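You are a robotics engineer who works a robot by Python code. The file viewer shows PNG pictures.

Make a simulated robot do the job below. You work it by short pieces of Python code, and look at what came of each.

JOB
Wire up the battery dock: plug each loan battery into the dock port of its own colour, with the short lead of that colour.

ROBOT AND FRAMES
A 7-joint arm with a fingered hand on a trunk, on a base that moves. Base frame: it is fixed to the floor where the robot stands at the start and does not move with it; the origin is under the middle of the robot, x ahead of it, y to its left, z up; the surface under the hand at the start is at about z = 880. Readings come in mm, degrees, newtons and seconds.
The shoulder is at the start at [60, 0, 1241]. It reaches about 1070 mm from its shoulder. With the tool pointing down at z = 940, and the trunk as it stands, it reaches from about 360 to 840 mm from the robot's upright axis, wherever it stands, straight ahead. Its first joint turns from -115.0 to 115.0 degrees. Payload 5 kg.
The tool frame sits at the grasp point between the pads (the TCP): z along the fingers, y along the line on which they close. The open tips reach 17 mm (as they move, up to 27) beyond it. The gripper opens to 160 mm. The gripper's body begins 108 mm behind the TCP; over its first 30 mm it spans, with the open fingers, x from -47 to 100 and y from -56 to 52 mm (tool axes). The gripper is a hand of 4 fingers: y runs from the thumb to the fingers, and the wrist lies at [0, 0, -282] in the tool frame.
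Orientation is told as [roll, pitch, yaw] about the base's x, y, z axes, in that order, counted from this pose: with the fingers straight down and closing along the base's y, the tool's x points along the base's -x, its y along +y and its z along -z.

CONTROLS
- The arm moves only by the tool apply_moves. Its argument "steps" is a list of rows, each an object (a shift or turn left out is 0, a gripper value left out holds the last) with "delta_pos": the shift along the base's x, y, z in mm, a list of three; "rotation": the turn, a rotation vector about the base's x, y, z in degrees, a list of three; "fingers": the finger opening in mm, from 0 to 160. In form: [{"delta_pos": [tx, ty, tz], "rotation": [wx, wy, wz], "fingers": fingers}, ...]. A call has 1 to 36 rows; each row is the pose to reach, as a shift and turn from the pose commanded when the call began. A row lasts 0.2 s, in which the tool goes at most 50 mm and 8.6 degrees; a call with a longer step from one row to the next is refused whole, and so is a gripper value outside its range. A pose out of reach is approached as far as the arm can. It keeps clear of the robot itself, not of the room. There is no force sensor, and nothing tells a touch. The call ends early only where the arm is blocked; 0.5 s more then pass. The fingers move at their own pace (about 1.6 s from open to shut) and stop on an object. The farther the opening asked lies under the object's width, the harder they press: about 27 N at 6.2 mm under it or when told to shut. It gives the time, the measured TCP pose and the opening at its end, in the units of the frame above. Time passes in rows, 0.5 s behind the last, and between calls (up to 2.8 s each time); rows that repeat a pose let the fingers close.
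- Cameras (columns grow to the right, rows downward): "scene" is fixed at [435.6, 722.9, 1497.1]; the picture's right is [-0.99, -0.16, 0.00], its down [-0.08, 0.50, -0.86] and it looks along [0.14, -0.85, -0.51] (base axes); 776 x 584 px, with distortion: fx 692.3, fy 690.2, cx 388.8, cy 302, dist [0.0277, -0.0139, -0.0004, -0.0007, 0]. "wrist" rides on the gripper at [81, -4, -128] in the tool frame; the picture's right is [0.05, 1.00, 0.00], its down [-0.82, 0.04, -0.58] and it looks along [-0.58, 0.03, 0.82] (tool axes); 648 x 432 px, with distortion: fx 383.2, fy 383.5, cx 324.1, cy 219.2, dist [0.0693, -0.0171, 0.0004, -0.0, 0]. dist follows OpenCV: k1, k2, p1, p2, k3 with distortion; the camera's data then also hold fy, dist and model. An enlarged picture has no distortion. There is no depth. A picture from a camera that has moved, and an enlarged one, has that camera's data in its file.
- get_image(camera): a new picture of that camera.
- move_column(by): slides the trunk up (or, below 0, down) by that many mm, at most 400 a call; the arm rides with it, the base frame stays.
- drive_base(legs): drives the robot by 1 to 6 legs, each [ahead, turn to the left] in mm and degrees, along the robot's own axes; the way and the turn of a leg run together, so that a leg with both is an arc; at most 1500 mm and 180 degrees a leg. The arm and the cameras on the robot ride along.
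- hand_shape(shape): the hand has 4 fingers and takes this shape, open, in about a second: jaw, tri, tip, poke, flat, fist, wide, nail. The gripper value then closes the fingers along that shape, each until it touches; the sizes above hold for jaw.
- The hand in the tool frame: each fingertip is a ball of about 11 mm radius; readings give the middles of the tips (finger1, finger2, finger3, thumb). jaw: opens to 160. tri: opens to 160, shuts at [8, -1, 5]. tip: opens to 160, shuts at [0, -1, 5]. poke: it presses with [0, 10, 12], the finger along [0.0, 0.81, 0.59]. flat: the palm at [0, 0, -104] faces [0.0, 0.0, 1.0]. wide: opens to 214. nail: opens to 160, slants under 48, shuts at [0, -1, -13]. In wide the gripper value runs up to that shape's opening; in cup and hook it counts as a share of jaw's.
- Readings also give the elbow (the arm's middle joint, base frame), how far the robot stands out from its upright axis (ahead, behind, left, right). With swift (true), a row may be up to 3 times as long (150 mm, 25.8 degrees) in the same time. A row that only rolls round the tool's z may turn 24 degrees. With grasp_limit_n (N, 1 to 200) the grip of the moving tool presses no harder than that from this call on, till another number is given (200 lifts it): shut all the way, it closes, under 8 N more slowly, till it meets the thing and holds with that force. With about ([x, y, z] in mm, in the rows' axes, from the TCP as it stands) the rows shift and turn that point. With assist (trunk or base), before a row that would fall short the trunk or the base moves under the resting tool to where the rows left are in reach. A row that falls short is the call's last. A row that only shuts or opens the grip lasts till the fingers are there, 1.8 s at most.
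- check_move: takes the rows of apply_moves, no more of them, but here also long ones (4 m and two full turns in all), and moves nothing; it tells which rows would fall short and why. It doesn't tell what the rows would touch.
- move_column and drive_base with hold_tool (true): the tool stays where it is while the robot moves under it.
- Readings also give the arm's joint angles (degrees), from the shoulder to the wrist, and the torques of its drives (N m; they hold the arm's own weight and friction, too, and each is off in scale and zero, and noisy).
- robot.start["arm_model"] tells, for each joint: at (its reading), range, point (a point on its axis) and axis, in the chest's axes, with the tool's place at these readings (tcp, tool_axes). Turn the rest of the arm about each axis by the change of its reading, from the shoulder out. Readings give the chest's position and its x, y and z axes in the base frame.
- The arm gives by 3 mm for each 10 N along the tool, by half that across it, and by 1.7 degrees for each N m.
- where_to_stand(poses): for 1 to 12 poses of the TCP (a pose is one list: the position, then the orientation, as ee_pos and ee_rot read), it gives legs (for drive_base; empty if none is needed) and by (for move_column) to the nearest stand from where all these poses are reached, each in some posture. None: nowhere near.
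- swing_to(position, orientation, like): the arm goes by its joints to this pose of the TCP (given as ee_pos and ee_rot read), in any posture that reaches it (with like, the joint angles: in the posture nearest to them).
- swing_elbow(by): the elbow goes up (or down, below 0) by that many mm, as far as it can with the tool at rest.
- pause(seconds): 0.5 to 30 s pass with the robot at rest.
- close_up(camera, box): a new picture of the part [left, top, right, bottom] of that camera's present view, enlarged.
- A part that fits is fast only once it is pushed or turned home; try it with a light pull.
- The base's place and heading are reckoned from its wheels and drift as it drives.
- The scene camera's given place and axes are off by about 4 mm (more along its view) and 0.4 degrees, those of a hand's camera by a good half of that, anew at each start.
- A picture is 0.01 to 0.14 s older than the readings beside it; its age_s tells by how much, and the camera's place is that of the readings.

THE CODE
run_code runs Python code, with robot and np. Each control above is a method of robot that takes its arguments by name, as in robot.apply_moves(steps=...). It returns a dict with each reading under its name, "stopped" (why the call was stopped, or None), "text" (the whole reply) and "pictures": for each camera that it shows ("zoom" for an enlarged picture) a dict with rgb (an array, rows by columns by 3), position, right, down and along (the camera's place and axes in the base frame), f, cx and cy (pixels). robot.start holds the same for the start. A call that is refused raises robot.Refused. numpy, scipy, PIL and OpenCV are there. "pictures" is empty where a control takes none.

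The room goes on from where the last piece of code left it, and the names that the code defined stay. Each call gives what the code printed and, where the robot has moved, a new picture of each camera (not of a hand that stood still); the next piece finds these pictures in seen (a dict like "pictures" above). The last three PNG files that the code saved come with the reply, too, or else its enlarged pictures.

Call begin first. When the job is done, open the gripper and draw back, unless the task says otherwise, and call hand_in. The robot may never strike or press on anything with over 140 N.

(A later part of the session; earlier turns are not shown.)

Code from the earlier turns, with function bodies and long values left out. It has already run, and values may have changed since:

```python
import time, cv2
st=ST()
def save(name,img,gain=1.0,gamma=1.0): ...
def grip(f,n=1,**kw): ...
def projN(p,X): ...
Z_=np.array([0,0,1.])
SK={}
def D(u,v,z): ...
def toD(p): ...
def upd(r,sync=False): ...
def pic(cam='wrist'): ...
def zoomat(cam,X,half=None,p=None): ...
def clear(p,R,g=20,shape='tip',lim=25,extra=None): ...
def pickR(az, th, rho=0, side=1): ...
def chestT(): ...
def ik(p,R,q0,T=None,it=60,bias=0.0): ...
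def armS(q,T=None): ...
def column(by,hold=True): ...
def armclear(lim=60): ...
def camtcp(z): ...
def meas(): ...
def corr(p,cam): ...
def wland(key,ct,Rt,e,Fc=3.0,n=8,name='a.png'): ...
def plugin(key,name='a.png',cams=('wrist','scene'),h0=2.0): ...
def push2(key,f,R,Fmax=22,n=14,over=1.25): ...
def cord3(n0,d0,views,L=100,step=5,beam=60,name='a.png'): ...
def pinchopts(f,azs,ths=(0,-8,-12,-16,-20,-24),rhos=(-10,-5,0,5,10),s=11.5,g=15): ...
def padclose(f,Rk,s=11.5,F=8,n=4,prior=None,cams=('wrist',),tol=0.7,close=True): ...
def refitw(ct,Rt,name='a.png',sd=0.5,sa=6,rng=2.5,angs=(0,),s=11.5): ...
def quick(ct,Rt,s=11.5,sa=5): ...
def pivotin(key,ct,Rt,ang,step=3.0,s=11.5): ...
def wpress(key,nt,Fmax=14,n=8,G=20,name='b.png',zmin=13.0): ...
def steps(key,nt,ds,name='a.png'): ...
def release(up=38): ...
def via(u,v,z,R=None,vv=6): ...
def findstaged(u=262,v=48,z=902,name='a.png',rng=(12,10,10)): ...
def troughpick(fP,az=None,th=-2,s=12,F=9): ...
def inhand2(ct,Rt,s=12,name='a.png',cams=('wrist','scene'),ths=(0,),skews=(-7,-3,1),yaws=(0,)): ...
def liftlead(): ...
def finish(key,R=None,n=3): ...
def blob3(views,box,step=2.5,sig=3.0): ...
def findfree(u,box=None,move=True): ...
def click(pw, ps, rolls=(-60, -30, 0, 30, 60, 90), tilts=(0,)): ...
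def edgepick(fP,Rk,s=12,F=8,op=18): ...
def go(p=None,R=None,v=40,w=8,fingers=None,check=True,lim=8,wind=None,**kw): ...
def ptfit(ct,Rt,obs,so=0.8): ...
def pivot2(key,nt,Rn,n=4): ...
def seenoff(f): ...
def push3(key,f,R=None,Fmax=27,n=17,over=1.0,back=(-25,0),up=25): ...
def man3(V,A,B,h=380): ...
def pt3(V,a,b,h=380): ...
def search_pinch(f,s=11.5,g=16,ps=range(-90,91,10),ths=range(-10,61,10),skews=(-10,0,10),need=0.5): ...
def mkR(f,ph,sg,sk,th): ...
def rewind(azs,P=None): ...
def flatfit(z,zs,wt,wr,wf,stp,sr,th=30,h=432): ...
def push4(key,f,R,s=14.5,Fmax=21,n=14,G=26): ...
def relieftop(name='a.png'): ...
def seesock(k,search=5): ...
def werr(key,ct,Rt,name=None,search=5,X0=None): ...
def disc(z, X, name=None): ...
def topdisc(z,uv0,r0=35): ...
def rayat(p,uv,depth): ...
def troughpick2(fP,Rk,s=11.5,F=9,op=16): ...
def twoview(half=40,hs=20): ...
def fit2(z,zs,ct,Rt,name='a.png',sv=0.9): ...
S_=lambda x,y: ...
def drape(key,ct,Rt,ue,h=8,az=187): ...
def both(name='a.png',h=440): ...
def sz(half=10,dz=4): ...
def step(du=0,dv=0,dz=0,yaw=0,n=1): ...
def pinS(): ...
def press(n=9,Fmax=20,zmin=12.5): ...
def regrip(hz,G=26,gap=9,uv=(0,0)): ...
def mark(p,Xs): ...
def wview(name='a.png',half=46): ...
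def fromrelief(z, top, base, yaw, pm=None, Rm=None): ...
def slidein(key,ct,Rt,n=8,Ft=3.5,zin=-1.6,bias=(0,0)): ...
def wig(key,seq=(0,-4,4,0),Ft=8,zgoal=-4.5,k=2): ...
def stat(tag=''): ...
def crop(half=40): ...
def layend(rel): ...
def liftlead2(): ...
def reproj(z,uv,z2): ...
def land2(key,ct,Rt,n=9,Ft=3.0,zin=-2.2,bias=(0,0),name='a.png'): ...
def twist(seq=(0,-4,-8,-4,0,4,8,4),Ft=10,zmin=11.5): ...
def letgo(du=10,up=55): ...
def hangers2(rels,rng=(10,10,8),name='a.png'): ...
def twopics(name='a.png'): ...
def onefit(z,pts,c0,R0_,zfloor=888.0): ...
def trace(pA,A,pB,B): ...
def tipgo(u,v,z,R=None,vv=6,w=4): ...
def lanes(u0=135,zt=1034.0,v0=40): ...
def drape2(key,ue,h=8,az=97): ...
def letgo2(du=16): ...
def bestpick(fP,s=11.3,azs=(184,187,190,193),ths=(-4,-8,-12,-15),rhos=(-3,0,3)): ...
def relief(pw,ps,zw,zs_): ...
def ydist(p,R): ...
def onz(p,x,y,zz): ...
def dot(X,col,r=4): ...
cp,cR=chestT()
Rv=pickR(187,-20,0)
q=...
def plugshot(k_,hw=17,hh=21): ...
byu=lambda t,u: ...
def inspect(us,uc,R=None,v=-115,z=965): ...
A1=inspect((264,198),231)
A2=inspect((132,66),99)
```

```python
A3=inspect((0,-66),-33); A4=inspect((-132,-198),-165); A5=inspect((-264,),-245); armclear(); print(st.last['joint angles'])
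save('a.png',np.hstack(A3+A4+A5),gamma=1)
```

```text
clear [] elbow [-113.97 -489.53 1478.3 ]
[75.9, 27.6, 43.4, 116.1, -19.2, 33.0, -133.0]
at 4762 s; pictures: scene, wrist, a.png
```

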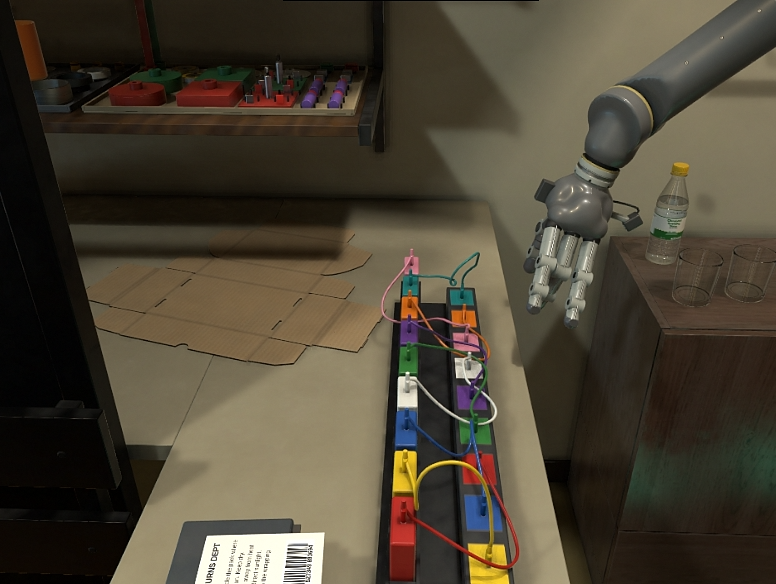

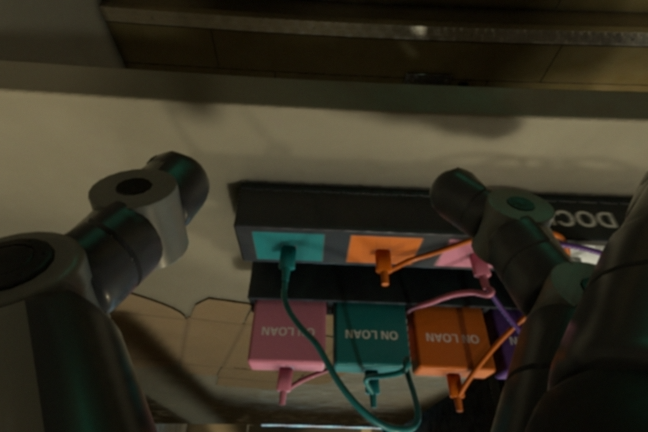

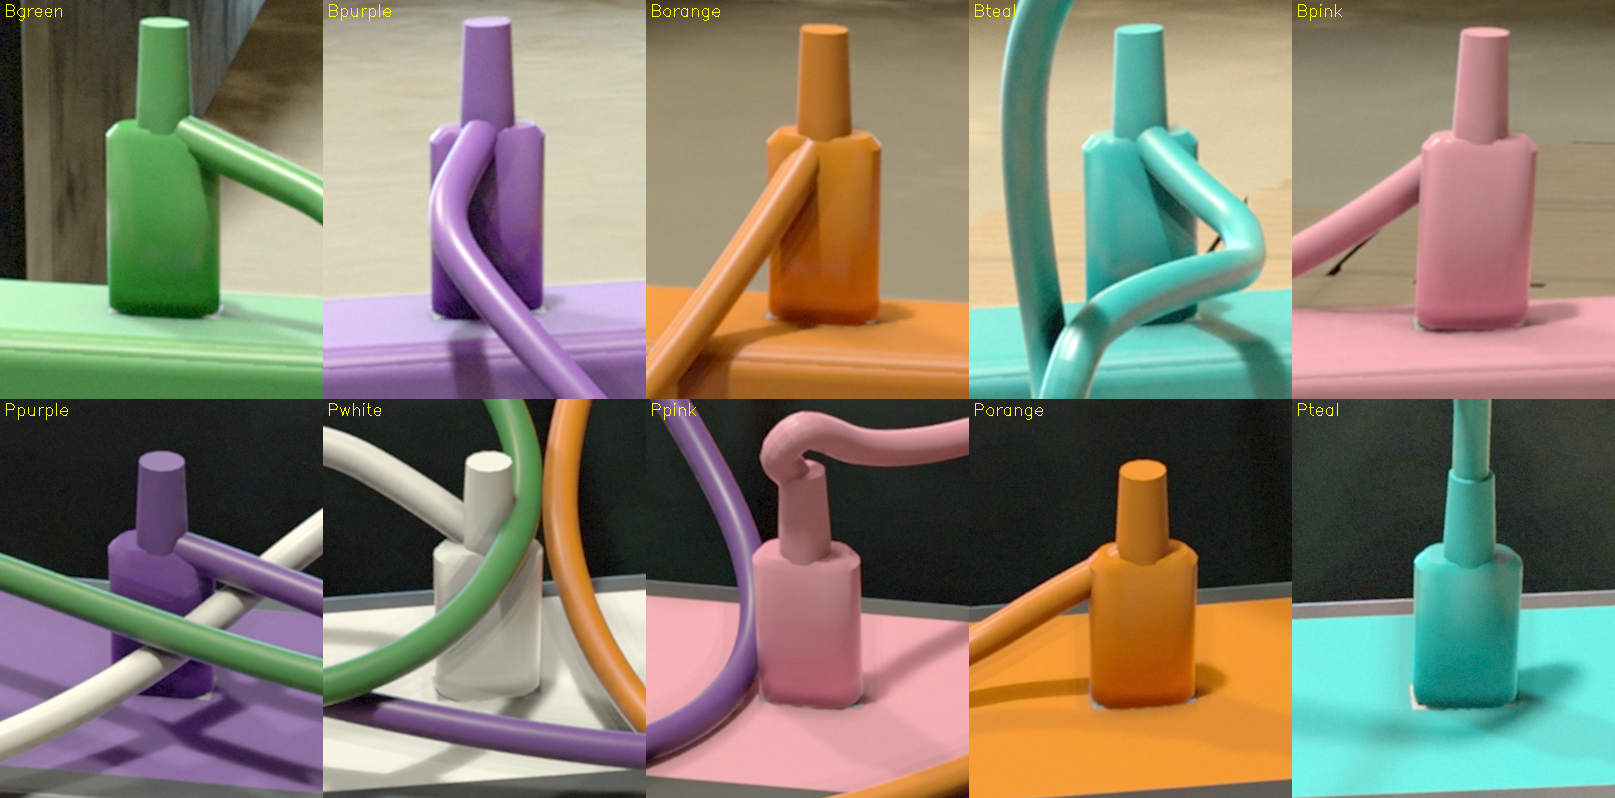

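```python
go(D(-150,-140,1090),pickR(175,-8,0),v=18); column(100); st.p,st.R=meas(); go(D(0,-170,1180),pickR(187,-8,0),v=18); grip(120,2); upd(robot.pause(seconds=8)); armclear(100)
zs=zoomat('scene',D(30,30,960),235); save('c.png',zs['rgb'],gamma=.6)
pw=pic('wrist'); save('b.png',pw['rgb'][::-1,::-1].copy(),gamma=.6)
```

```text
column [-163.0, -0.8, 1245.5] None [-0.06 -1.47 -0.54]
clear [] elbow [ 131.77 -534.83 1631.  ]
at 4778 s; pictures: scene, wrist, c.png, b.png
```

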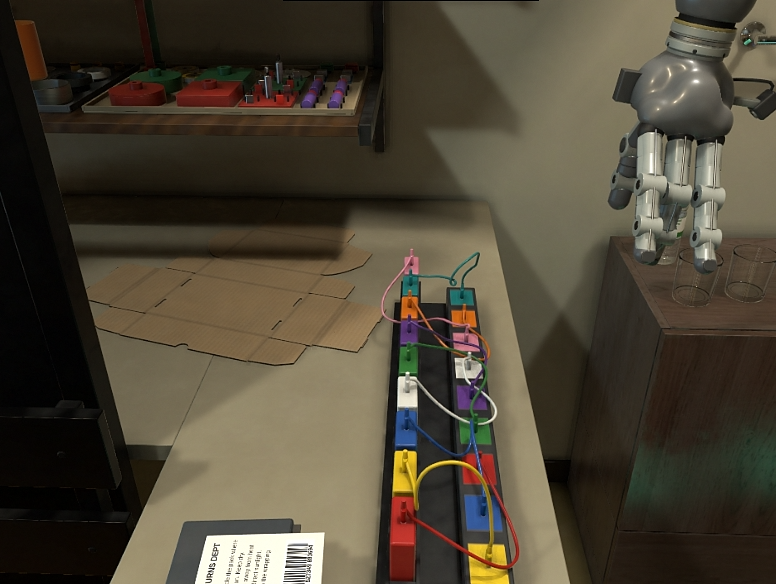

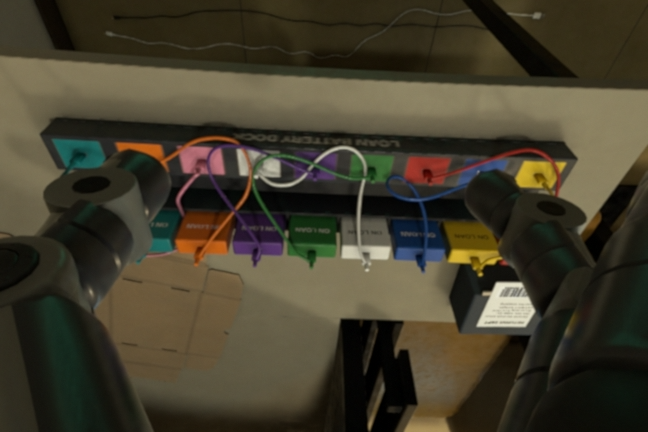

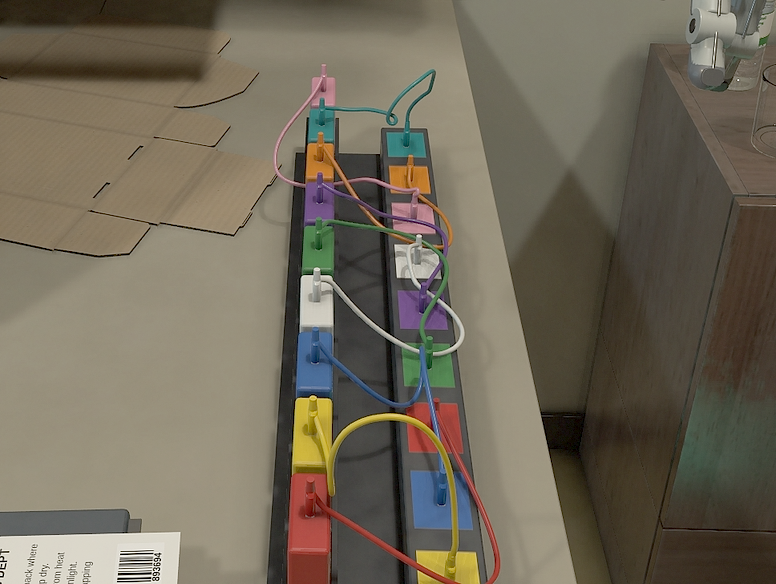

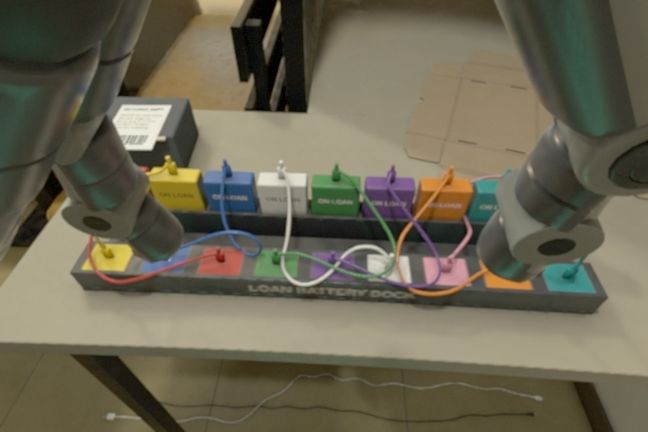

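Request:
hand_in()

```text
Handed in.
```

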